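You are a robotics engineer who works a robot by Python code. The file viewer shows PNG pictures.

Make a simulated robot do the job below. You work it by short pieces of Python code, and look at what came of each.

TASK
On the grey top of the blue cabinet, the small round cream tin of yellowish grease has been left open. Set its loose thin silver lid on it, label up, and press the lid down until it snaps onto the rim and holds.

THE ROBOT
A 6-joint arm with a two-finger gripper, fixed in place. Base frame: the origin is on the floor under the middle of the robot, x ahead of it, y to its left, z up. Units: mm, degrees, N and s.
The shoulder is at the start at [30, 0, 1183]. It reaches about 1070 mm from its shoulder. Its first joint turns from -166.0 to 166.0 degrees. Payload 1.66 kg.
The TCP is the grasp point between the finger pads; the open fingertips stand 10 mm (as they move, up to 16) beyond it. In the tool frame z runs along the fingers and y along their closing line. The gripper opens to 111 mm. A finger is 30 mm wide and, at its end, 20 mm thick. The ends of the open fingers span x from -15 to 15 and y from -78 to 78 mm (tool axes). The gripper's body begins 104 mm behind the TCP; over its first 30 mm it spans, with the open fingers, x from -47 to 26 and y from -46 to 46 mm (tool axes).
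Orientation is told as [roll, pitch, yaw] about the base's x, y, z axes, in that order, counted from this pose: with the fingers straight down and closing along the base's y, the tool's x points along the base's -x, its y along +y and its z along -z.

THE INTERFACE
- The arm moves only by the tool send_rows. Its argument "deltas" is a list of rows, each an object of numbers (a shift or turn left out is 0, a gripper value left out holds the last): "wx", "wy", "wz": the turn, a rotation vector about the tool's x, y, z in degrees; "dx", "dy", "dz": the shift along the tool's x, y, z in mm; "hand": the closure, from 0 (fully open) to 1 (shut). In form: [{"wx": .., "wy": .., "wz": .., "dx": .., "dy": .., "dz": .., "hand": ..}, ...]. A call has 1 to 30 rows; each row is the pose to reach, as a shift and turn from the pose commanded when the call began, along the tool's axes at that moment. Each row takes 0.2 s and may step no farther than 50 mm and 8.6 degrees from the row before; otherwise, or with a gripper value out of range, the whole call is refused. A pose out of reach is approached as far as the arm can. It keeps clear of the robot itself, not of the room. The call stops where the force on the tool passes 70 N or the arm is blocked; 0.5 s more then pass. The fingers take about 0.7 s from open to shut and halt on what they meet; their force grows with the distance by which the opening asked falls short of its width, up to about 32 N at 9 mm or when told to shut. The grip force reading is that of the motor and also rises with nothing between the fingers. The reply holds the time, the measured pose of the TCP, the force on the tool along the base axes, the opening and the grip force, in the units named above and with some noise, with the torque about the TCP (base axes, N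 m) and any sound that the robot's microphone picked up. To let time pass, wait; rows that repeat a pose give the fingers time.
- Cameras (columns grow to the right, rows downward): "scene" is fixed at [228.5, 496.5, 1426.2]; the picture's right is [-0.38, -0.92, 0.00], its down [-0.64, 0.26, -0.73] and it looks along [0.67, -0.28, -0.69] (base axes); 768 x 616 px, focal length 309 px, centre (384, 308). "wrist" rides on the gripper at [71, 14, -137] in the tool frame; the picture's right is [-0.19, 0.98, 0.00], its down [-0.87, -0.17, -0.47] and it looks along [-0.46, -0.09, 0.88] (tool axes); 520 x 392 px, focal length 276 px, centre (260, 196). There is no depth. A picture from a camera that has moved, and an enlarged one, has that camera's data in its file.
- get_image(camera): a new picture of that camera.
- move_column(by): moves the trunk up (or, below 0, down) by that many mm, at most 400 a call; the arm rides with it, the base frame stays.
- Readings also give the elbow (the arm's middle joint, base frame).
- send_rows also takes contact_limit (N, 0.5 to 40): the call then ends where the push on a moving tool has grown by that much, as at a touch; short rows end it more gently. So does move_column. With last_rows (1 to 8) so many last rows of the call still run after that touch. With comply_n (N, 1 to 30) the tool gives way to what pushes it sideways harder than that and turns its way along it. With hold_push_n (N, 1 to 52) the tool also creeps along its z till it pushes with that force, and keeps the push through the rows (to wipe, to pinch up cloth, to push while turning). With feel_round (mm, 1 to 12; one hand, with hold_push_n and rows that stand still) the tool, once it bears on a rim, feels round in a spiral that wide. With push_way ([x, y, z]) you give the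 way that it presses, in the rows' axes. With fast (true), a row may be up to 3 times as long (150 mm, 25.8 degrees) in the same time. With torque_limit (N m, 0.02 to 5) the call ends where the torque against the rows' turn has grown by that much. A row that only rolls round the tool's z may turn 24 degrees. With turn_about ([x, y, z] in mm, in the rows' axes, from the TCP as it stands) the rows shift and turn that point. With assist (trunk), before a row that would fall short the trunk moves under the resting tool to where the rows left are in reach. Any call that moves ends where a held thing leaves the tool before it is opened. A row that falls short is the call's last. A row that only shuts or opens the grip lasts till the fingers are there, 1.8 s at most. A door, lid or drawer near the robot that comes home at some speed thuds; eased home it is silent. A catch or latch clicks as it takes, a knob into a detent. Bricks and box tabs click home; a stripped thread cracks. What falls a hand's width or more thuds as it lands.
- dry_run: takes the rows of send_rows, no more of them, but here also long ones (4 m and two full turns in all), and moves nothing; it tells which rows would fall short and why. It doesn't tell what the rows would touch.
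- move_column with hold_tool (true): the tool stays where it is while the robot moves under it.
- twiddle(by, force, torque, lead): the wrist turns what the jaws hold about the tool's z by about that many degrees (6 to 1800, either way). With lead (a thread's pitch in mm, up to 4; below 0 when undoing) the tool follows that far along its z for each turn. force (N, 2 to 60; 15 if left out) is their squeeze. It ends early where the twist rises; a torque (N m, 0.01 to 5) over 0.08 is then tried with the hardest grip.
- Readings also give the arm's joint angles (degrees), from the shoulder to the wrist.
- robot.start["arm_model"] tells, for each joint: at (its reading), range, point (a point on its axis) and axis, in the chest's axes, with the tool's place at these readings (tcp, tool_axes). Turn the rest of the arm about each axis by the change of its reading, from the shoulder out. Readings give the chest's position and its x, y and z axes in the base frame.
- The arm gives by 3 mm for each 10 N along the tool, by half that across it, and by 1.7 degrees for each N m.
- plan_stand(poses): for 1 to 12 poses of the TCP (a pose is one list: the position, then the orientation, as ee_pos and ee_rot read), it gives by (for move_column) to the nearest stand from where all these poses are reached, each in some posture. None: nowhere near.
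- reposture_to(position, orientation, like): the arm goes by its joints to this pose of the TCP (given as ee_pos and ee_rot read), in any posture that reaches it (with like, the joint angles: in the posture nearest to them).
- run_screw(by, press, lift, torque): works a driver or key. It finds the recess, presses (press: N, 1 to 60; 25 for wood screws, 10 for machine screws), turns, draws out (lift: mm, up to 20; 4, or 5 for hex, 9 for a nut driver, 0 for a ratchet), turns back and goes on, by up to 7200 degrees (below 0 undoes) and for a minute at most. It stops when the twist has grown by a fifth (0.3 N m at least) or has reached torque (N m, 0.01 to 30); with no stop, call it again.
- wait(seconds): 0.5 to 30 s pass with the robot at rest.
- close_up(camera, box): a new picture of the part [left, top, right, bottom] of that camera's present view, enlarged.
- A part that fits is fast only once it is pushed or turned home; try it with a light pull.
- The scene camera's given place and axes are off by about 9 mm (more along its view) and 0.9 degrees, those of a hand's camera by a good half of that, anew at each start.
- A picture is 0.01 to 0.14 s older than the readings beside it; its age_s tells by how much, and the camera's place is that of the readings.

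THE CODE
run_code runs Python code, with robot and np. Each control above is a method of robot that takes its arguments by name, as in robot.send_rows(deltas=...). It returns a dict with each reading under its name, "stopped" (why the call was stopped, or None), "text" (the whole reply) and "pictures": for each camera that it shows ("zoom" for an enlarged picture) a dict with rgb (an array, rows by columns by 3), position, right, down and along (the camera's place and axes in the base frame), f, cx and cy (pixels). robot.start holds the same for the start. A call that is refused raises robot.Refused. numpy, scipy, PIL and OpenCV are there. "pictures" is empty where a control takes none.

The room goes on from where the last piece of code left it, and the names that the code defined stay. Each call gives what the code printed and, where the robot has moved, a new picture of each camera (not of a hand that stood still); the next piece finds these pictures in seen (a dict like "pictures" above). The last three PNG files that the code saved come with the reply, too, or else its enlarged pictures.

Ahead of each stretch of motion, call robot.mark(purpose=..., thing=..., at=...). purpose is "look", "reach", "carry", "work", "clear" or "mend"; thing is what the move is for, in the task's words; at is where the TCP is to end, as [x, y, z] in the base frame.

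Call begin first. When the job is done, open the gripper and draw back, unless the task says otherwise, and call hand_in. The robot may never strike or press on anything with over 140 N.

Request:
begin()

```text
The code runs in /workdir/runs/start0.
time: 0.0
ee_pos: [473.7, 125.2, 1196.7]
ee_rot: [0.0, -0.1, 0.1]
ft_force: [-0.3, 0.0, 0.0]
moment: [-0.01, -0.01, -0.01]
grip_width: 110.7
grip_force: 0.1
joint angles: [-15.8, 5.1, 0.0, 108.6, 0.0, 90.0, 15.8]
elbow: [63.2, 5.8, 1555.6]
trunk travel left (down, up): [-181.0, 409.0]
chest position: [-0.5, 0.1, 1183.1]
chest axes: [[1.0, 0.0004, 0.0], [-0.0004, 1.0, 0.0], [0.0, 0.0, 1.0]]
at 0 s; pictures: scene, wrist
```

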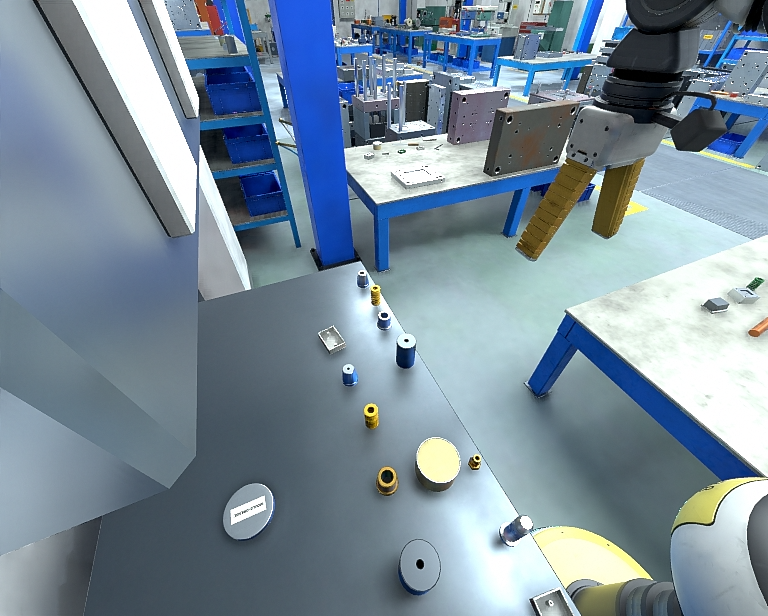

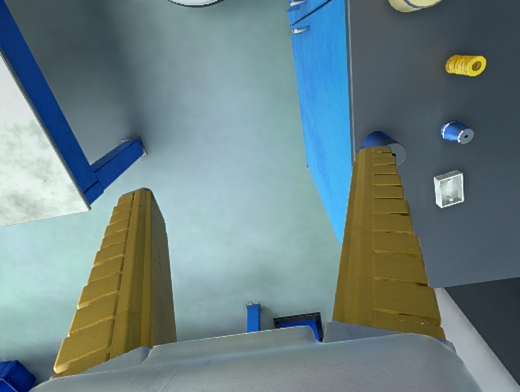

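```python
print(robot.start.keys())
for k,v in robot.start.items():
    if k!='pictures': print(k, v)
for c,p in robot.start['pictures'].items():
    print(c,{k:v for k,v in p.items() if k!='rgb'})
from PIL import Image
def save(p,name):
    Image.fromarray(np.asarray(p['rgb']).astype(np.uint8)).save(name)
r=robot.close_up(camera='scene',box=[390,415,500,505]); z_tin=r['pictures']['zoom']; save(z_tin,'z_tin.png')
print({k:v for k,v in z_tin.items() if k!='rgb'}, z_tin['rgb'].shape)
r=robot.close_up(camera='scene',box=[195,465,305,555]); z_lid=r['pictures']['zoom']; save(z_lid,'z_lid.png')
print({k:v for k,v in z_lid.items() if k!='rgb'})
```

```text
dict_keys(['stopped', 'text', 'time', 'ee_pos', 'ee_rot', 'ft_force', 'moment', 'grip_width', 'grip_force', 'joint angles', 'elbow', 'trunk travel left (down, up)', 'chest position', 'chest axes', 'pictures', 'arm_model'])
stopped None
text time: 0.0
ee_pos: [473.7, 125.2, 1196.7]
ee_rot: [0.0, -0.1, 0.1]
ft_force: [-0.3, 0.0, 0.0]
moment: [-0.01, -0.01, -0.01]
grip_width: 110.7
grip_force: 0.1
joint angles: [-15.8, 5.1, 0.0, 108.6, 0.0, 90.0, 15.8]
elbow: [63.2, 5.8, 1555.6]
trunk travel left (down, up): [-181.0, 409.0]
chest position: [-0.5, 0.1, 1183.1]
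chest axes: [[1.0, 0.0004, 0.0], [-0.0004, 1.0, 0.0], [0.0, 0.0, 1.0]]
time 0.0
ee_pos [473.7, 125.2, 1196.7]
ee_rot [0.0, -0.1, 0.1]
ft_force [-0.3, 0.0, 0.0]
moment [-0.01, -0.01, -0.01]
grip_width 110.7
grip_force 0.1
joint angles [-15.8, 5.1, 0.0, 108.6, 0.0, 90.0, 15.8]
elbow [63.2, 5.8, 1555.6]
trunk travel left (down, up) [-181.0, 409.0]
chest position [-0.5, 0.1, 1183.1]
chest axes [[1.0, 0.0004, 0.0], [-0.0004, 1.0, 0.0], [0.0, 0.0, 1.0]]
arm_model {'at': [-15.82, 5.13, 0.0, 108.6, 0.0, 90.0, 15.8], 'range': [[-164.0, 164.0], [-52.0, 84.0], [0.0, 0.0], [28.0, 167.0], [-164.0, 164.0], [-115.0, 115.0], [-172.0, 172.0]], 'point': [[30.0, 0.0, -167.5], [30.0, 0.0, 0.0], [39.7, 2.7, 111.9], [62.2, 9.1, 372.9], [377.3, 98.4, 262.7], [473.5, 125.7, 262.7], [473.5, 125.7, 197.7]], 'axis': [[0.0, 0.0, -1.0], [0.0, 0.0, 0.0], [0.0, 0.0, 0.0], [0.0, 0.0, 0.0], [0.9621, 0.2727, 0.0], [-0.2727, 0.9621, 0.0], [0.0, 0.0, -1.0]], 'slides': [False, False, False, False, False, False, False], 'tcp': [473.6, 125.7, 12.8], 'tool_axes': [[-1.0, -0.0004, 0.0], [-0.0004, 1.0, 0.0], [0.0, 0.0, -1.0]]}
scene {'position': array([ 228.5,  496.5, 1426.2]), 'right': array([-0.3845, -0.9231,  0.    ]), 'down': array([-0.6351,  0.2645, -0.7258]), 'along': array([ 0.67  , -0.2791, -0.688 ]), 'f': 308.9, 'cx': 384.0, 'cy': 308.0, 'age_s': 0.097}
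wrist {'position': array([ 402.1,  137.9, 1332.8]), 'right': array([ 1.881e-01,  9.822e-01, -3.000e-04]), 'down': array([ 0.8659, -0.1657,  0.472 ]), 'along': array([ 0.4635, -0.0891, -0.8816]), 'f': 276.4, 'cx': 260.0, 'cy': 196.0, 'age_s': 0.107}
{'position': array([ 228.5,  496.5, 1426.2]), 'right': array([-0.3845, -0.9231,  0.    ]), 'down': array([-0.6351,  0.2645, -0.7258]), 'along': array([ 0.67  , -0.2791, -0.688 ]), 'f': 2114.6, 'cx': -33.5, 'cy': -732.4, 'age_s': 0.097} (616, 768, 3)
{'position': array([ 228.5,  496.5, 1426.2]), 'right': array([-0.3845, -0.9231,  0.    ]), 'down': array([-0.6351,  0.2645, -0.7258]), 'along': array([ 0.67  , -0.2791, -0.688 ]), 'f': 2114.6, 'cx': 1301.2, 'cy': -1074.6, 'age_s': 0.097}
at 0 s; pictures: z_tin.png, z_lid.png
```

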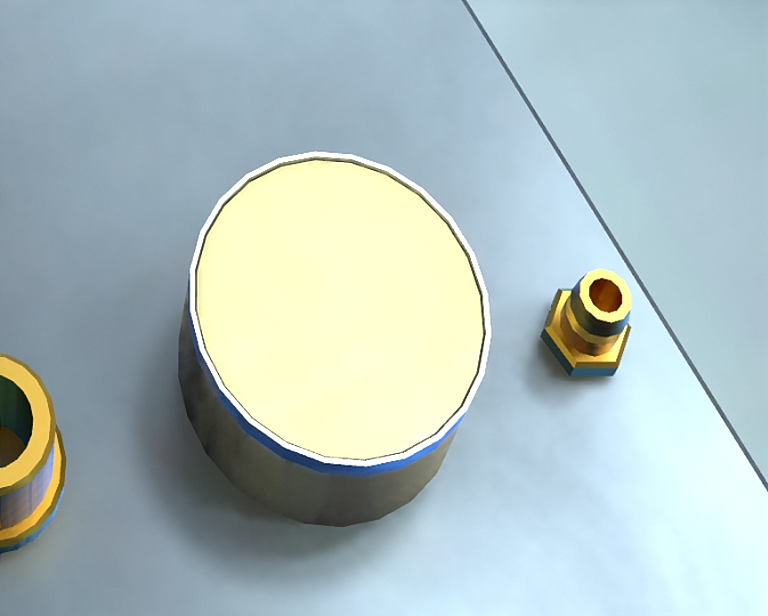

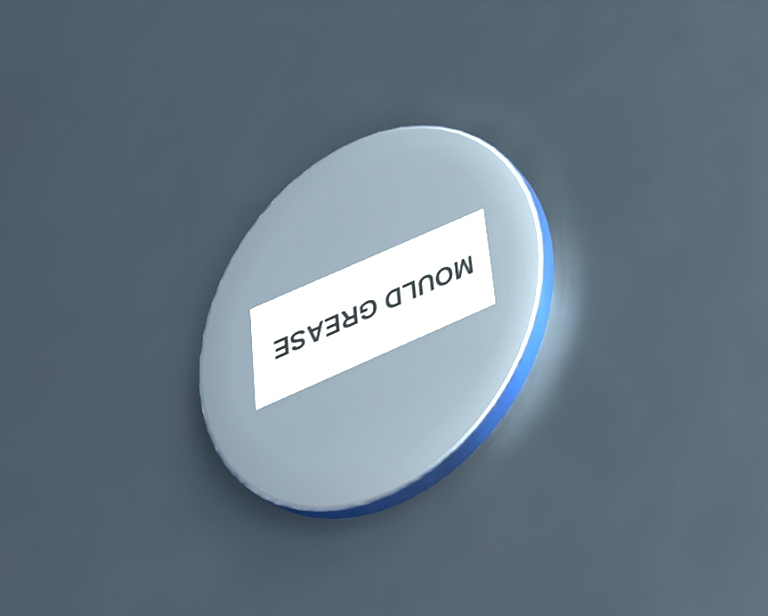

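```python
def ray(p,u,v):
    d=np.array(p['along'])+np.array(p['right'])*(u-p['cx'])/p['f']+np.array(p['down'])*(v-p['cy'])/p['f']
    return np.array(p['position'],float), d/np.linalg.norm(d)
def tri(*rs):
    A=np.zeros((3,3));b=np.zeros(3)
    for o,d in rs:
        M=np.eye(3)-np.outer(d,d);A+=M;b+=M@o
    x=np.linalg.solve(A,b)
    return x,[np.linalg.norm(np.cross(x-o,d)) for o,d in rs]
def onz(p,u,v,z):
    o,d=ray(p,u,v);return o+d*(z-o[2])/d[2]
def proj(p,X):
    X=np.asarray(X,float)-p['position']
    zz=X@p['along']
    return np.stack([p['cx']+p['f']*(X@p['right'])/zz,p['cy']+p['f']*(X@p['down'])/zz],-1)
S0=robot.start['pictures']['scene'];W0=robot.start['pictures']['wrist']
print(tri(ray(S0,371,409),ray(W0,477,66)))
print(tri(ray(S0,349,368),ray(W0,467,133)))
zs=robot.close_up(camera='scene',box=[290,310,450,438])['pictures']['zoom'];save(zs,'zs.png')
zw=robot.close_up(camera='wrist',box=[340,0,520,220])['pictures']['zoom'];save(zw,'zw.png')
print({k:v for k,v in zs.items() if k!='rgb'});print({k:v for k,v in zw.items() if k!='rgb'},zw['rgb'].shape)
Image.fromarray(S0['rgb']).resize((1536,1232),Image.LANCZOS).save('S0.png')
```

```text
(array([478.8520715 , 413.91959426, 934.93622194]), [np.float64(3.496152903225236), np.float64(3.496152903225154)])
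(array([574.77274306, 421.31297168, 929.10993911]), [np.float64(6.499430013148039), np.float64(6.499430013148186)])
{'position': array([ 228.5,  496.5, 1426.2]), 'right': array([-0.3845, -0.9231,  0.    ]), 'down': array([-0.6351,  0.2645, -0.7258]), 'along': array([ 0.67  , -0.2791, -0.688 ]), 'f': 1482.9, 'cx': 451.2, 'cy': -8.8, 'age_s': 0.097}
{'position': array([ 402.1,  137.9, 1332.8]), 'right': array([ 1.881e-01,  9.822e-01, -3.000e-04]), 'down': array([ 0.8659, -0.1657,  0.472 ]), 'along': array([ 0.4635, -0.0891, -0.8816]), 'f': 492.6, 'cx': 56.7, 'cy': 349.2, 'age_s': 0.107} (392, 520, 3)
at 0 s; pictures: zs.png, zw.png, S0.png
```

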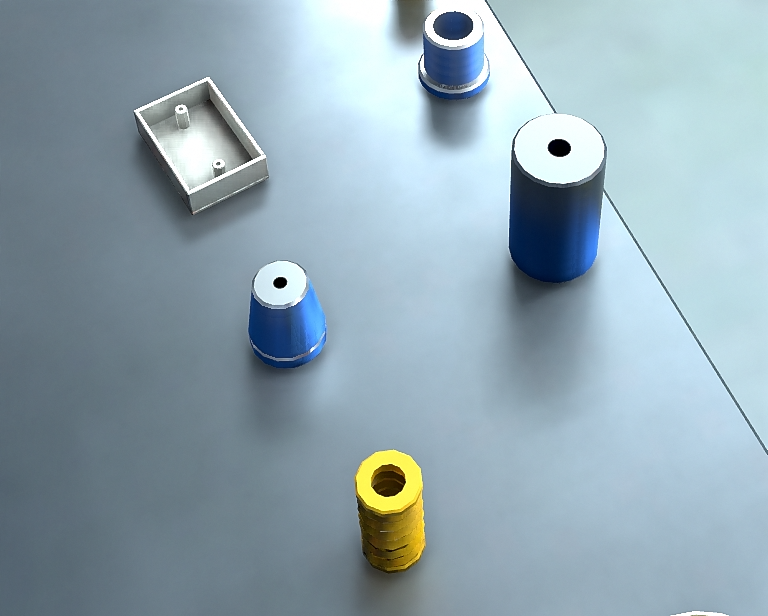

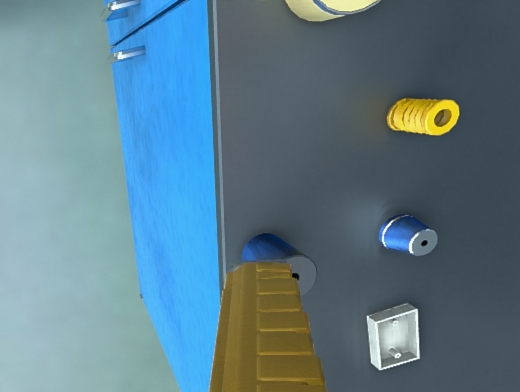

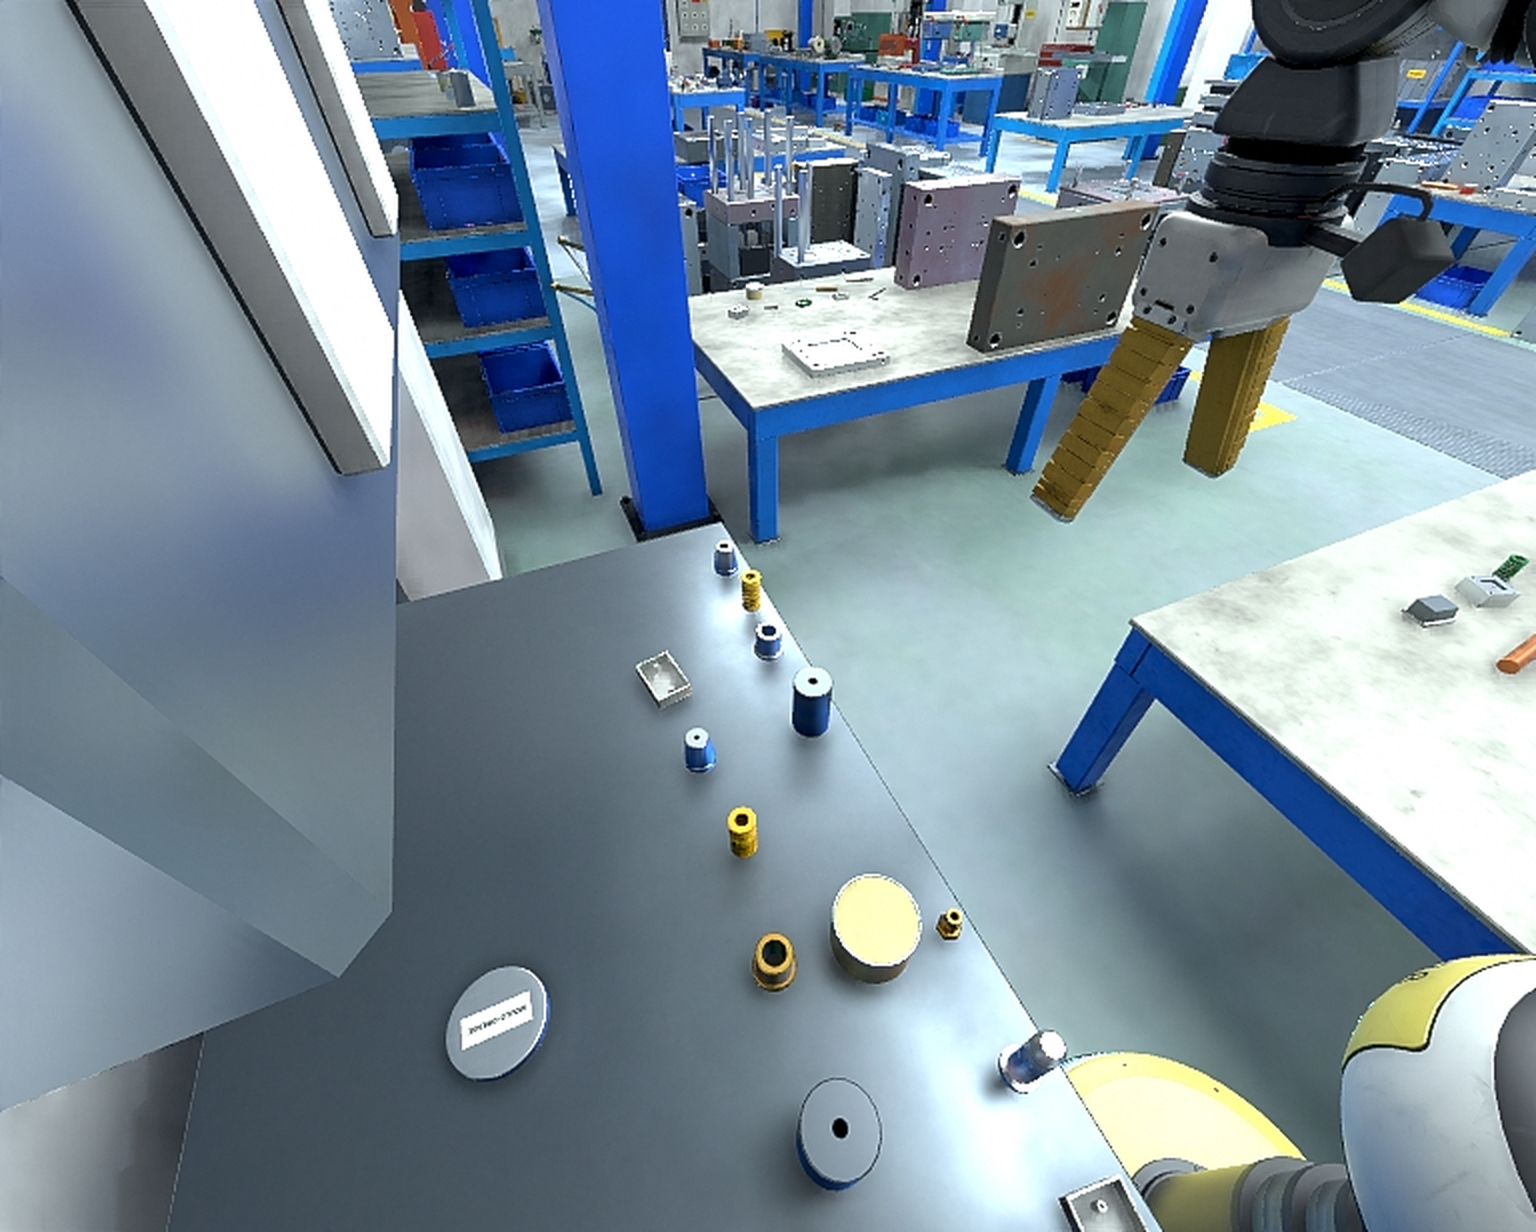

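```python
pairs={'spring':((388.5,481),(442.5,117.5)),'cone':((280,282.5),(424,243)),'cyl':((559.5,147.5),(295,276)),
'post1':((181,109),(398,355)),'post2':((219,163.5),(395,322))}
for k,(a,b) in pairs.items(): print(k,tri(ray(zs,*a),ray(zw,*b)))
for z in (880,890,900):
    print(z)
    for k,(u,v) in {'lid':(248,511),'tin base':(436,470),'bush':(387,485),'nip':(474,464),'bigcyl':(417,570),'pin':(511,535),'corner far right':(361,261),'edge':(530,526),'far left':(199,302),'back edge':(101,519),'back edge2':(84,615),'spring base':(372,423)}.items():
        print('  ',k,onz(S0,u,v,z).round(1))
for k,(u,v) in {'c1':(170,488),'c2':(196,456),'c3':(199,118),'c4':(0,554),'c5':(0,389),'c6':(0,289),'d1':(170,237),'d2':(194,233)}.items():
    print(k,ray(S0,u,v)[1].round(3), [onz(S0,u,v,z).round(0) for z in (1400,1300,1200)])
zl=robot.close_up(camera='scene',box=[0,200,400,616])['pictures']['zoom'];save(zl,'zl.png')
zl2=robot.close_up(camera='scene',box=[0,0,380,330])['pictures']['zoom'];save(zl2,'zl2.png')
```

```text
spring (array([478.7016704 , 414.45952935, 932.76191472]), [np.float64(3.049995570277638), np.float64(3.049995570277695)])
cone (array([579.81930187, 422.76600099, 924.1484329 ]), [np.float64(4.31942719509692), np.float64(4.319427195096994)])
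cyl (array([574.10642108, 301.45440043, 959.23182516]), [np.float64(4.7065228877985295), np.float64(4.706522887798433)])
post1 (array([706.76357034, 432.35081677, 900.72729428]), [np.float64(5.799997254693912), np.float64(5.7999972546938015)])
post2 (array([668.18346627, 424.88807469, 900.22615727]), [np.float64(5.76797829902511), np.float64(5.767978299024986)])
880
   lid [426.3 637.7 880. ]
   tin base [367.6 345.3 880. ]
   bush [378.1 429.  880. ]
   nip [351.4 281.8 880. ]
   bigcyl [266.3 432.2 880. ]
   pin [248.7 288.9 880. ]
   corner far right [980.6 259.5 880. ]
   edge [246.7 255.9 880. ]
   far left [968.2 714.2 880. ]
   back edge [500.  841.3 880. ]
   back edge2 [388.3 837.7 880. ]
   spring base [484.2 414.  880. ]
890
   lid [422.7 635.1 890. ]
   tin base [365.1 348.1 890. ]
   bush [375.4 430.2 890. ]
   nip [349.1 285.8 890. ]
   bigcyl [265.6 433.4 890. ]
   pin [248.3 292.7 890. ]
   corner far right [966.8 263.8 890. ]
   edge [246.4 260.3 890. ]
   far left [954.6 710.2 890. ]
   back edge [495. 835. 890.]
   back edge2 [385.3 831.4 890. ]
   spring base [479.5 415.5 890. ]
900
   lid [419.1 632.5 900. ]
   tin base [362.5 350.9 900. ]
   bush [372.6 431.4 900. ]
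   nip [346.9 289.7 900. ]
   bigcyl [264.9 434.6 900. ]
   pin [248.  296.5 900. ]
   corner far right [953.  268.2 900. ]
   edge [246.1 264.7 900. ]
   far left [941.1 706.2 900. ]
   back edge [490.1 828.7 900. ]
   back edge2 [382.4 825.2 900. ]
   spring base [474.8 417.  900. ]
c1 [ 0.42   0.381 -0.824] [array([ 242.,  509., 1400.]), array([ 293.,  555., 1300.]), array([ 344.,  601., 1200.])]
c2 [ 0.474  0.324 -0.819] [array([ 244.,  507., 1400.]), array([ 302.,  546., 1300.]), array([ 359.,  586., 1200.])]
c3 [ 0.979  0.084 -0.183] [array([ 369.,  509., 1400.]), array([ 903.,  555., 1300.]), array([1437.,  600., 1200.])]
c4 [ 0.36   0.605 -0.71 ] [array([ 242.,  519., 1400.]), array([ 293.,  604., 1300.]), array([ 343.,  689., 1200.])]
c5 [ 0.607  0.58  -0.543] [array([ 258.,  524., 1400.]), array([ 370.,  631., 1300.]), array([ 481.,  738., 1200.])]
c6 [ 0.743  0.534 -0.403] [array([ 277.,  531., 1400.]), array([ 461.,  664., 1300.]), array([ 646.,  796., 1200.])]
d1 [ 0.874  0.242 -0.421] [array([ 283.,  512., 1400.]), array([ 491.,  569., 1300.]), array([ 698.,  627., 1200.])]
d2 [ 0.885  0.187 -0.427] [array([ 283.,  508., 1400.]), array([ 490.,  552., 1300.]), array([ 697.,  596., 1200.])]
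at 0 s; pictures: zl.png, zl2.png
```

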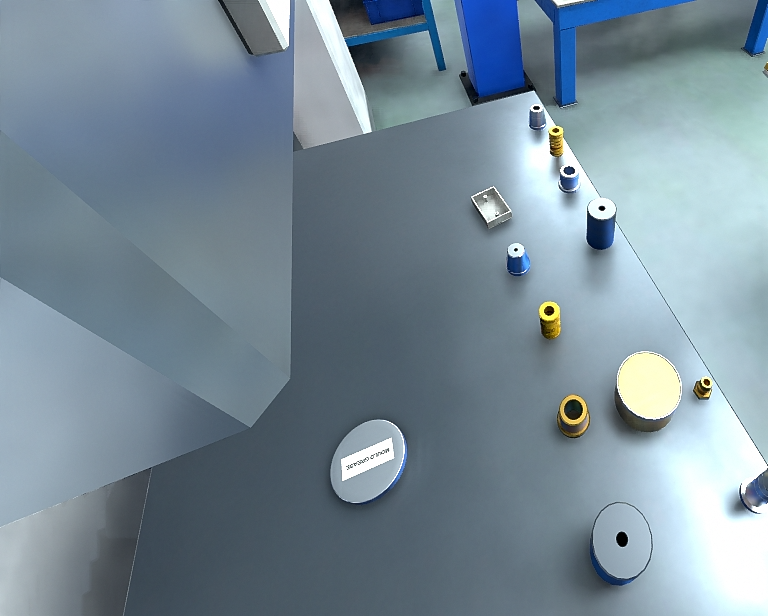

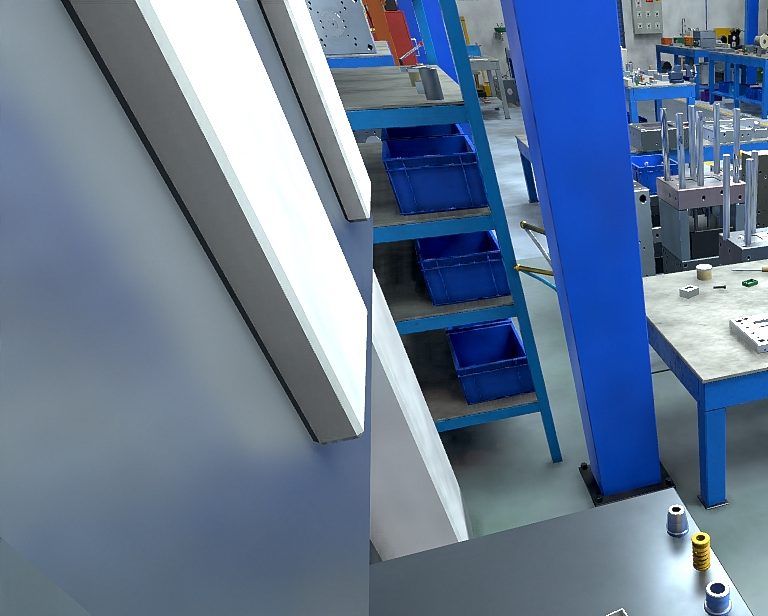

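```python
from scipy.spatial.transform import Rotation as Rot, Slerp
import cv2
R0=np.diag([-1.,1,-1])
def Rof(rpy): return Rot.from_euler('xyz',rpy,degrees=True).as_matrix()@R0
def rpyof(R): return Rot.from_matrix(R@R0.T).as_euler('xyz',degrees=True)
Rs=Rof(robot.start['ee_rot']);Ps=np.array(robot.start['ee_pos'])
camT={'position':Rs.T@(W0['position']-Ps),**{k:Rs.T@W0[k] for k in('right','down','along')}}
print(camT)
def wcam(P,R):
    return {'position':P+R@camT['position'],**{k:R@camT[k] for k in('right','down','along')},'f':W0['f'],'cx':260,'cy':196}
def circ(c,r,n=60):
    a=np.linspace(0,2*np.pi,n);return np.array(c)+r*np.stack([np.cos(a),np.sin(a),0*a],1)
def sim(P,R):
    c=wcam(np.array(P,float),R);im=(W0['rgb']*0.6).astype(np.uint8).copy()
    def pl(X,col):
        X=np.array(X,float);ok=(X-c['position'])@c['along']>20
        if ok.sum()>1: cv2.polylines(im,[proj(c,X[ok]).round().astype(np.int32)],False,col,1)
    for s,col in((30,(255,0,0)),(50,(0,255,0)),(70,(255,255,0)),(90,(255,0,255))):
        z=1426-2.53*s;x0=228+1.29*s;x1=228+12.5*s;y=496.5+s
        pl([[x0,860,z],[x0,y,z],[x1,y,z],[x1,860,z],[x0,860,z]],col)
    pl(circ([422,635,895],40),(255,255,255));pl(circ([365,348,925],38),(255,255,255))
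    return im,c['position']
ims=[]
for P,yaw,tilt in(([455,290,1190],50,28),([455,290,1190],60,30),([455,290,1170],75,35),([455,290,1190],45,25)):
    R=Rot.from_euler('x',tilt,degrees=True).as_matrix()@Rof([0,0,yaw]);im,cp=sim(P,R);ims.append(im);print(cp,rpyof(R),np.array(P)-250*R[:,2])
Image.fromarray(np.vstack([np.hstack(ims[:2]),np.hstack(ims[2:])])).save('sim.png')
print('wall foot',onz(S0,250,290,0),onz(W0,446,289,0),onz(W0,520,372,0))
print(robot.plan_stand(poses=[[422,635,903,0,0,90],[422,635,940,0,0,90],[365,348,940,0,0,90],[365,348,1000,0,0,90]]))
```

```text
{'position': array([  71.34007707,   12.82494617, -136.22471934]), 'right': array([-1.89813162e-01,  9.81870208e-01,  6.31287258e-04]), 'down': array([-0.86643196, -0.16721103, -0.47048851]), 'along': array([-0.4618044 , -0.08990882,  0.88240734])}
[ 399.31900364  185.07234352 1288.4930127 ] [ 18.86920891 -21.07784825  46.45858974] [ 455.          172.6321093  1410.73689821]
[ 408.22323228  173.93594712 1280.28914459] [ 16.10211375 -25.65890627  56.30993247] [ 455.          165.         1406.50635095]
[ 424.14788265  158.13662455 1243.96794623] [ 10.27205732 -33.64408738  71.88679127] [ 455.          146.60589091 1374.78801107]
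[ 395.48634133  194.92915082 1295.9750823 ] [ 18.24890238 -17.38771833  42.18626118] [ 455.          184.34543456 1416.57694676]
wall foot [2158.5064292   730.46234582    0.        ] [2026.97665145 1089.32148459    0.        ] [3134.51674421 1809.96560787    0.        ]
{'stopped': None, 'text': 'by: 0.0', 'by': 0.0, 'pictures': {}}
at 0 s; pictures: scene, wrist, sim.png
```

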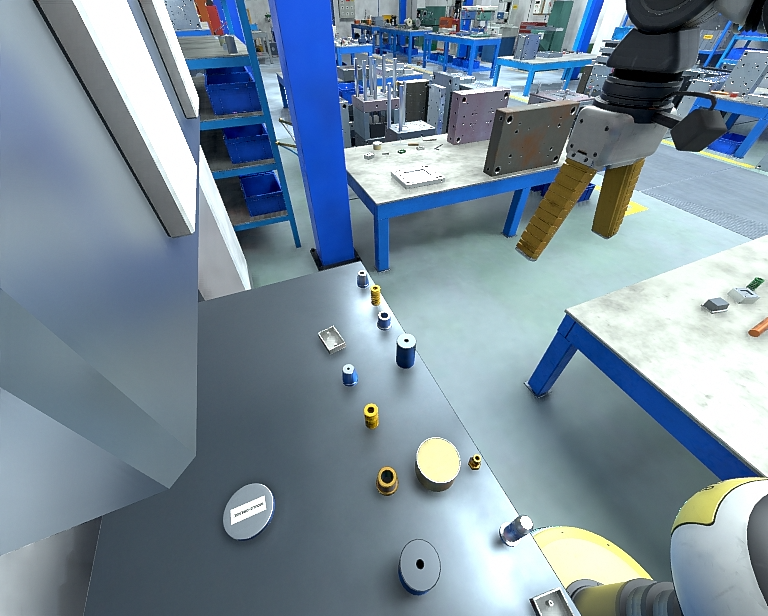

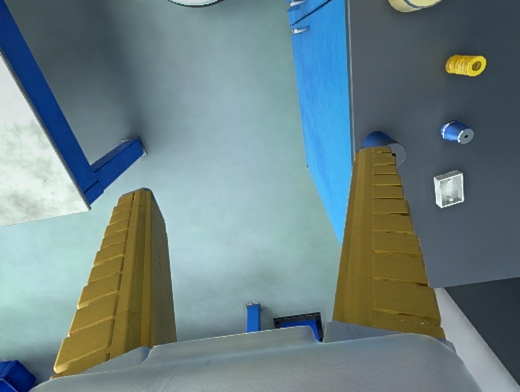

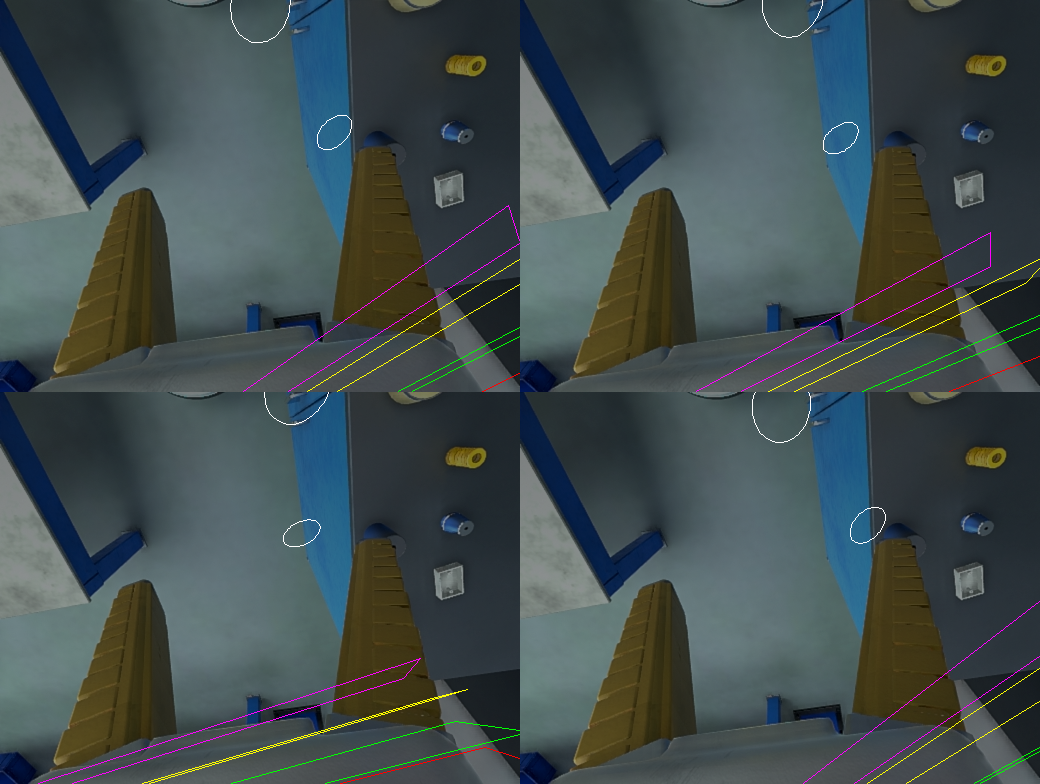

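```python
state={'P':np.array([473.6,125.4,1196.3]),'R':Rof([0,0,0.05])}
log=[]
def rows_from(poses,P0,Rr0,hands=None):
    rows=[]
    for i,(P,R) in enumerate(poses):
        d=Rr0.T@(np.array(P)-P0);w=Rot.from_matrix(Rr0.T@R).as_rotvec(degrees=True)
        row=dict(dx=float(d[0]),dy=float(d[1]),dz=float(d[2]),wx=float(w[0]),wy=float(w[1]),wz=float(w[2]))
        if hands is not None and hands[i] is not None: row['hand']=float(hands[i])
        rows.append(row)
    return rows
def bez(pts,t):
    pts=[np.array(p,float) for p in pts]
    while len(pts)>1: pts=[(1-t)*a+t*b for a,b in zip(pts[:-1],pts[1:])]
    return pts[0]
def path(ctrl,R1,step=38,rstep=7,nmin=3,rend=1.0):
    P0,Ra=state['P'],state['R'];pts=[P0]+list(ctrl)
    ts=np.linspace(0,1,400);C=np.array([bez(pts,t) for t in ts]);L=np.r_[0,np.cumsum(np.linalg.norm(np.diff(C,axis=0),axis=1))]
    sl=Slerp([0,1],Rot.from_matrix([Ra,R1]))
    for n in range(nmin,31):
        k=np.arange(n)+0.5;ramp=min(2.5,n/2);v=np.minimum(1,np.minimum(k,n-k)/ramp);s=np.cumsum(v)/v.sum()
        poses=[(np.array([np.interp(si*L[-1],L,C[:,j]) for j in range(3)]),sl(min(1,si/rend)).as_matrix()) for si in s]
        pp=[(P0,Ra)]+poses
        if all(np.linalg.norm(a[0]-b[0])<=step and np.degrees(Rot.from_matrix(a[1].T@b[1]).magnitude())<=rstep for a,b in zip(pp[:-1],pp[1:])): return poses
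    raise Exception('too long')
def go(poses,hands=None,**kw):
    r=robot.send_rows(deltas=rows_from(poses,state['P'],state['R'],hands),**kw)
    if r['stopped'] is None: state['P'],state['R']=np.array(poses[-1][0],float),poses[-1][1]
    else: state['P'],state['R']=np.array(r['ee_pos']),Rof(r['ee_rot'])
    log.append(r);print(r['text']);print('cmd',state['P'].round(1),rpyof(state['R']).round(1));return r
R1=Rot.from_euler('x',27,degrees=True).as_matrix()@Rof([0,0,52]);P1=[450,285,1185]
ps=path([P1],R1)
d=robot.dry_run(deltas=rows_from(ps,state['P'],state['R']));print(len(ps),d['text'])
```

```text
11 every row is in reach
at 0 s; pictures: scene, wrist
```

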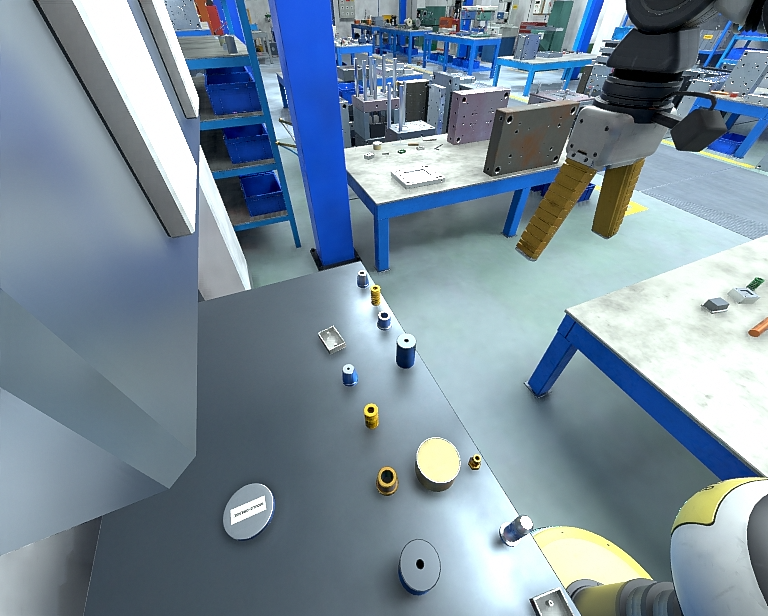

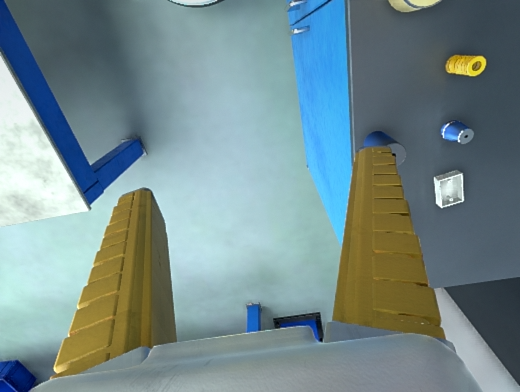

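```python
robot.mark(purpose='look',thing='silver lid and the headroom over it',at=P1)
r=go(ps)
W1=robot.get_image(camera='wrist')['pictures']['wrist'];S1=robot.get_image(camera='scene')['pictures']['scene']
Image.fromarray(W1['rgb']).resize((1560,1176),Image.LANCZOS).save('W1.png')
print({k:v for k,v in W1.items() if k!='rgb'})
```

```text
time: 2.7
ee_pos: [448.7, 285.2, 1184.2]
ee_rot: [17.3, -21.3, 48.7]
ft_force: [-0.7, -0.9, -0.1]
moment: [-0.02, 0.0, 0.01]
grip_width: 110.7
grip_force: 0.1
joint angles: [-22.2, 6.1, 0.0, 115.5, 25.4, 79.9, -32.1]
elbow: [65.7, 14.5, 1554.0]
joints allow a turn about the tool's z of: [200.0, -140.0]
trunk travel left (down, up): [-181.0, 409.0]
chest position: [-0.5, 0.1, 1183.1]
chest axes: [[1.0, 0.0, 0.0], [0.0, 1.0, 0.0], [0.0, 0.0, 1.0]]
cmd [ 450.  285. 1185.] [ 17.4 -21.   48.8]
{'position': array([ 393.9,  179. , 1284.8]), 'right': array([-0.6564,  0.6726,  0.3418]), 'down': array([0.6631, 0.2982, 0.6866]), 'along': array([ 0.3599,  0.6773, -0.6417]), 'f': 276.4, 'cx': 260.0, 'cy': 196.0, 'age_s': 0.096}
at 3 s; pictures: scene, wrist, W1.png
```

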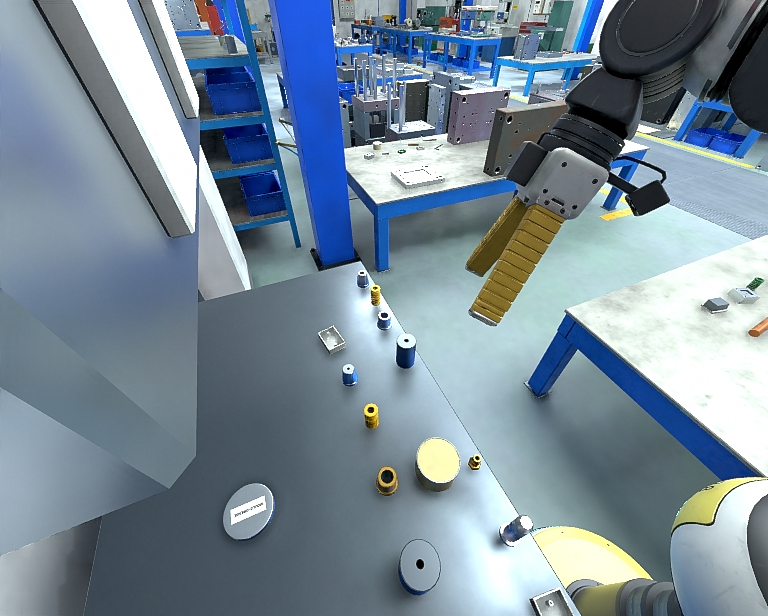

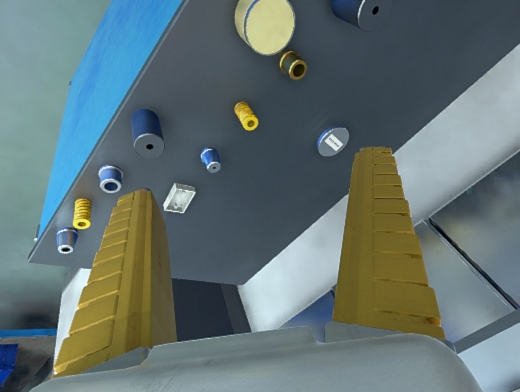

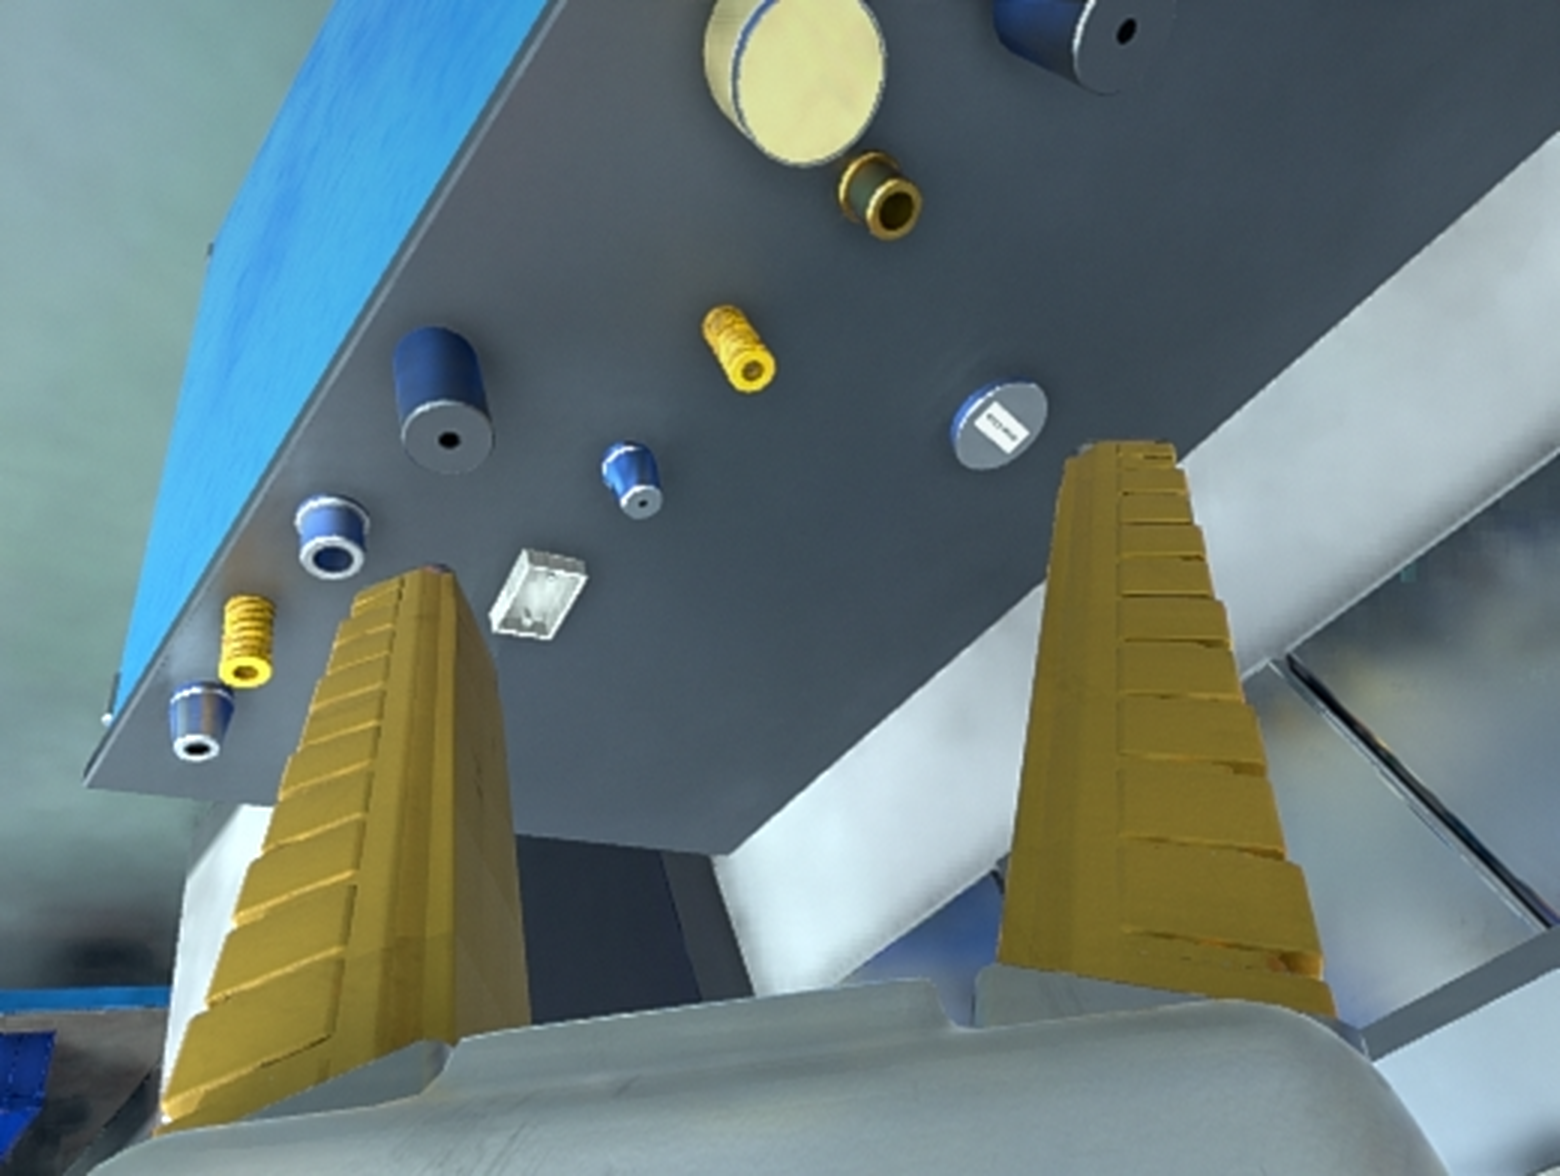

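```python
def ony(p,u,v,y):
    o,d=ray(p,u,v);return o+d*(y-o[1])/d[1]
n=np.cross(ray(S0,196,456)[1],ray(S0,199,118)[1])
for k,(u,v) in {'front a':(1375,1060),'front b':(1559,968),'back a':(1365,1030),'back b':(1559,922),'panel a':(1559,450),'panel b':(1280,655),'panel c':(850,985),'seam top':(1550,920),'wall a':(1559,132),'wall b':(730,853)}.items():
    o,d=ray(W1,u/3,v/3);t=((S0['position']-o)@n)/(d@n)
    print(k,(o+t*d).round(0),[ony(W1,u/3,v/3,y).round(0) for y in(550,850,950)], onz(W1,u/3,v/3,885).round(0))
def t3(s,w): return tri(ray(*s),ray(W1,w[0]/3,w[1]/3))
print('spring',t3((zs,388.5,481),(752,370)),tri(ray(zw,442.5,117.5),ray(W1,752/3,370/3)))
print('cone',t3((zs,280,282.5),(643,503)))
print('cyl',t3((zs,559.5,147.5),(449,439)))
print('lid',t3((z_lid,371,307),(1002,427)))
print('tin',t3((z_tin,340,305),(813,75)))
zb=robot.close_up(camera='wrist',box=[390,280,520,392])['pictures']['zoom'];save(zb,'zb.png')
```

```text
front a [ 469.  555. 1283.] [array([ 468.,  550., 1283.]), array([ 528.,  850., 1282.]), array([ 548.,  950., 1282.])] [19377. 94946.   885.]
front b [ 406.  554. 1283.] [array([ 406.,  550., 1283.]), array([ 416.,  850., 1282.]), array([ 419.,  950., 1282.])] [ 3564. 97454.   885.]
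back a [ 466.  558. 1275.] [array([ 465.,  550., 1275.]), array([ 522.,  850., 1267.]), array([ 541.,  950., 1264.])] [ 3288. 15337.   885.]
back b [ 397.  558. 1273.] [array([ 397.,  550., 1273.]), array([ 399.,  850., 1264.]), array([ 399.,  950., 1261.])] [  488. 13157.   885.]
panel a [ 268.  609. 1136.] [array([ 286.,  550., 1157.]), array([ 198.,  850., 1053.]), array([ 169.,  950., 1019.])] [  56. 1337.  885.]
panel b [ 401.  611. 1136.] [array([ 400.,  550., 1157.]), array([ 405.,  850., 1054.]), array([ 406.,  950., 1020.])] [ 412. 1343.  885.]
panel c [ 701.  612. 1144.] [array([ 657.,  550., 1165.]), array([ 870.,  850., 1067.]), array([ 941.,  950., 1035.])] [1269. 1413.  885.]
seam top [ 398.  559. 1272.] [array([ 398.,  550., 1272.]), array([ 401.,  850., 1261.]), array([ 403.,  950., 1258.])] [  522. 11682.   885.]
wall a [130. 665. 989.] [array([ 193.,  550., 1059.]), array([ 30., 850., 876.]), array([-24., 950., 815.])] [ 38. 835. 885.]
wall b [809. 676. 984.] [array([ 704.,  550., 1060.]), array([954., 850., 879.]), array([1038.,  950.,  818.])] [946. 840. 885.]
spring (array([478.96224363, 416.67484284, 940.24104516]), [np.float64(0.8068381871934661), np.float64(0.8068381871935103)]) (array([ 461.11326533,  361.66744144, 1013.74112847]), [np.float64(3.8365843241299453), np.float64(3.83658432412981)])
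cone (array([578.07788569, 424.7863833 , 932.65156138]), [np.float64(0.6600763607549816), np.float64(0.6600763607550084)])
cyl (array([572.77873441, 304.92273307, 966.47651849]), [np.float64(1.2073959566863237), np.float64(1.2073959566862926)])
lid (array([424.10426183, 634.192424  , 894.6584451 ]), [np.float64(1.5661777343738272), np.float64(1.5661777343738568)])
tin (array([366.8169672 , 350.41593888, 935.62559549]), [np.float64(1.9237232683353658), np.float64(1.923723268335468)])
at 3 s; pictures: zb.png
```

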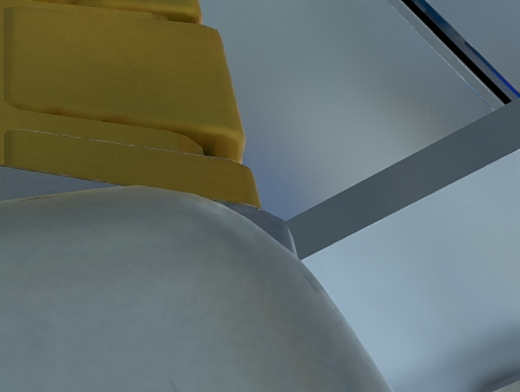

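```python
Pw=np.array(r['ee_pos'])-250*Rof(r['ee_rot'])[:,2];print(Pw,proj(S1,Pw))
for u,v in((600,45),(640,78),(612,5),(700,95),(745,130),(728,95)):
    o,d=ray(S1,u,v);print((u,v),np.linalg.norm(np.cross(Pw-o,d)).round(1), (o+d*((Pw-o)@d)).round(0))
# forearm axis
az=np.radians(22.2);sl=np.radians(-(115.5-108.6)-1);ax=np.array([np.cos(az)*np.cos(sl),np.sin(az)*np.cos(sl),np.sin(sl)])
for u,v in((660,100),(700,95),(745,130),(767,132)):
    o,d=ray(S1,u,v);nn=np.cross(d,ax);nn/=np.linalg.norm(nn);x,e=tri((o,d),(Pw,ax));print('forearm',(u,v),abs((Pw-o)@nn).round(1),((x-Pw)@ax).round(0))
for u,v in((670,560),(674,520),(700,490),(740,478),(600,583)):
    o,d=ray(S1,u,v);x,e=tri((o,d),(np.array([30.,0,0]),np.array([0,0,1.])));print('body',(u,v),x.round(0),round(2*e[0]))
za=robot.close_up(camera='scene',box=[440,0,768,340])['pictures']['zoom'];save(za,'za.png')
zf=robot.close_up(camera='scene',box=[440,230,570,335])['pictures']['zoom'];save(zf,'zf.png')
w1_tin=robot.close_up(camera='wrist',box=[215,0,325,83])['pictures']['zoom'];save(w1_tin,'w1_tin.png')
w1_lid=robot.close_up(camera='wrist',box=[290,110,377,175])['pictures']['zoom']
w1_parts=robot.close_up(camera='wrist',box=[110,90,280,220])['pictures']['zoom']
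```

```text
[ 447.32664884  170.9950341  1406.58556533] [650.28390553  48.48361062]
(600, 45) 37.0 [ 476.  194. 1408.]
(640, 78) 19.3 [ 444.  171. 1388.]
(612, 5) 46.5 [ 477.  196. 1432.]
(700, 95) 54.5 [ 403.  152. 1380.]
(745, 130) 96.5 [ 364.  146. 1364.]
(728, 95) 68.5 [ 388.  147. 1382.]
forearm (660, 100) 35.1 -20.0
forearm (700, 95) 32.3 -44.0
forearm (745, 130) 55.0 -79.0
forearm (767, 132) 55.9 -91.0
body (670, 560) [ 72.  -9. 708.] 86
body (674, 520) [ 95.  -9. 794.] 132
body (700, 490) [106.  -7. 893.] 153
body (740, 478) [103.  -7. 962.] 147
body (600, 583) [ 68.  -9. 430.] 78
at 3 s; pictures: za.png, zf.png, w1_tin.png
```

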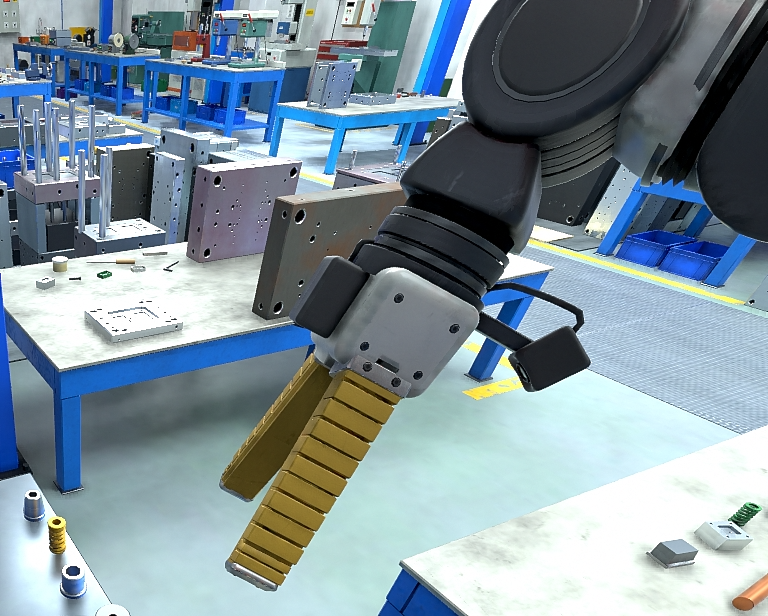

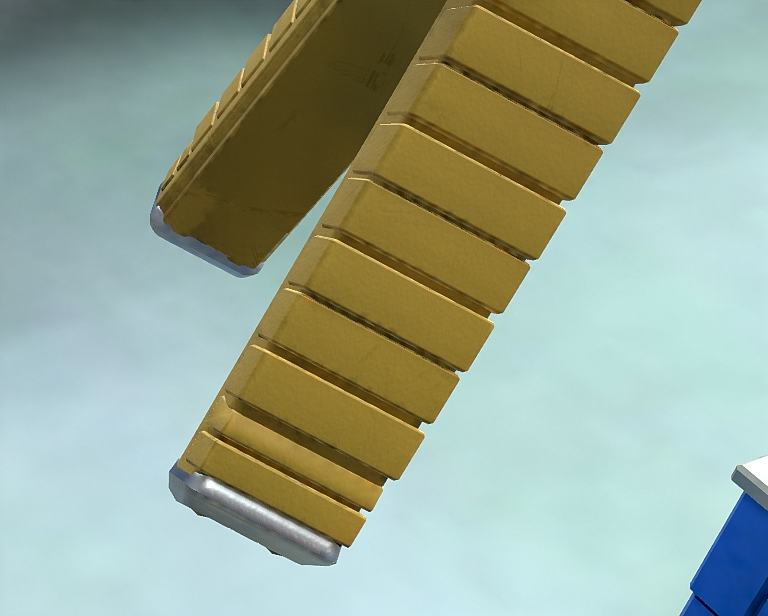

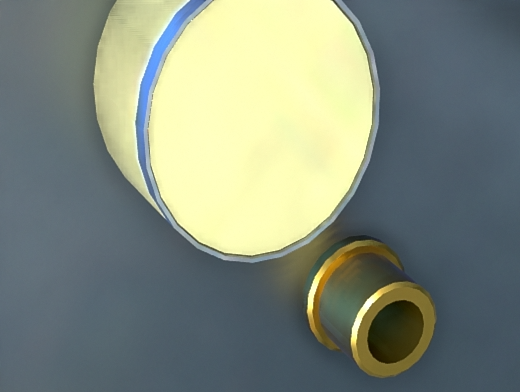

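```python
robot.mark(purpose='reach',thing='silver lid',at=[424,634,902])
r=robot.move_column(by=-160);print(r['text']);log.append(r)
state['P']=state['P']+np.array([0,0,-160.])
W2=robot.get_image(camera='wrist')['pictures']['wrist'];S2=robot.get_image(camera='scene')['pictures']['scene']
Image.fromarray(W2['rgb']).resize((1560,1176),Image.LANCZOS).save('W2.png')
print({k:v for k,v in W2.items() if k!='rgb'})
```

```text
time: 5.2
ee_pos: [448.2, 284.9, 1024.4]
ee_rot: [17.6, -21.2, 48.6]
ft_force: [0.5, -0.9, 0.5]
moment: [0.03, -0.03, 0.0]
grip_width: 110.7
grip_force: 0.1
joint angles: [-22.2, 6.1, 0.0, 115.4, 25.4, 79.9, -32.0]
elbow: [65.2, 15.4, 1393.3]
trunk travel left (down, up): [-21.0, 569.0]
chest position: [-0.0, 0.4, 1022.8]
chest axes: [[1.0, 0.0, 0.0], [0.0, 1.0, 0.0], [0.0, 0.0, 1.0]]
{'position': array([ 394.2,  178.7, 1124.4]), 'right': array([-0.6552,  0.6728,  0.3437]), 'down': array([0.6651, 0.2979, 0.6848]), 'along': array([ 0.3583,  0.6773, -0.6426]), 'f': 276.4, 'cx': 260.0, 'cy': 196.0, 'age_s': 0.102}
at 5 s; pictures: scene, wrist, W2.png
```

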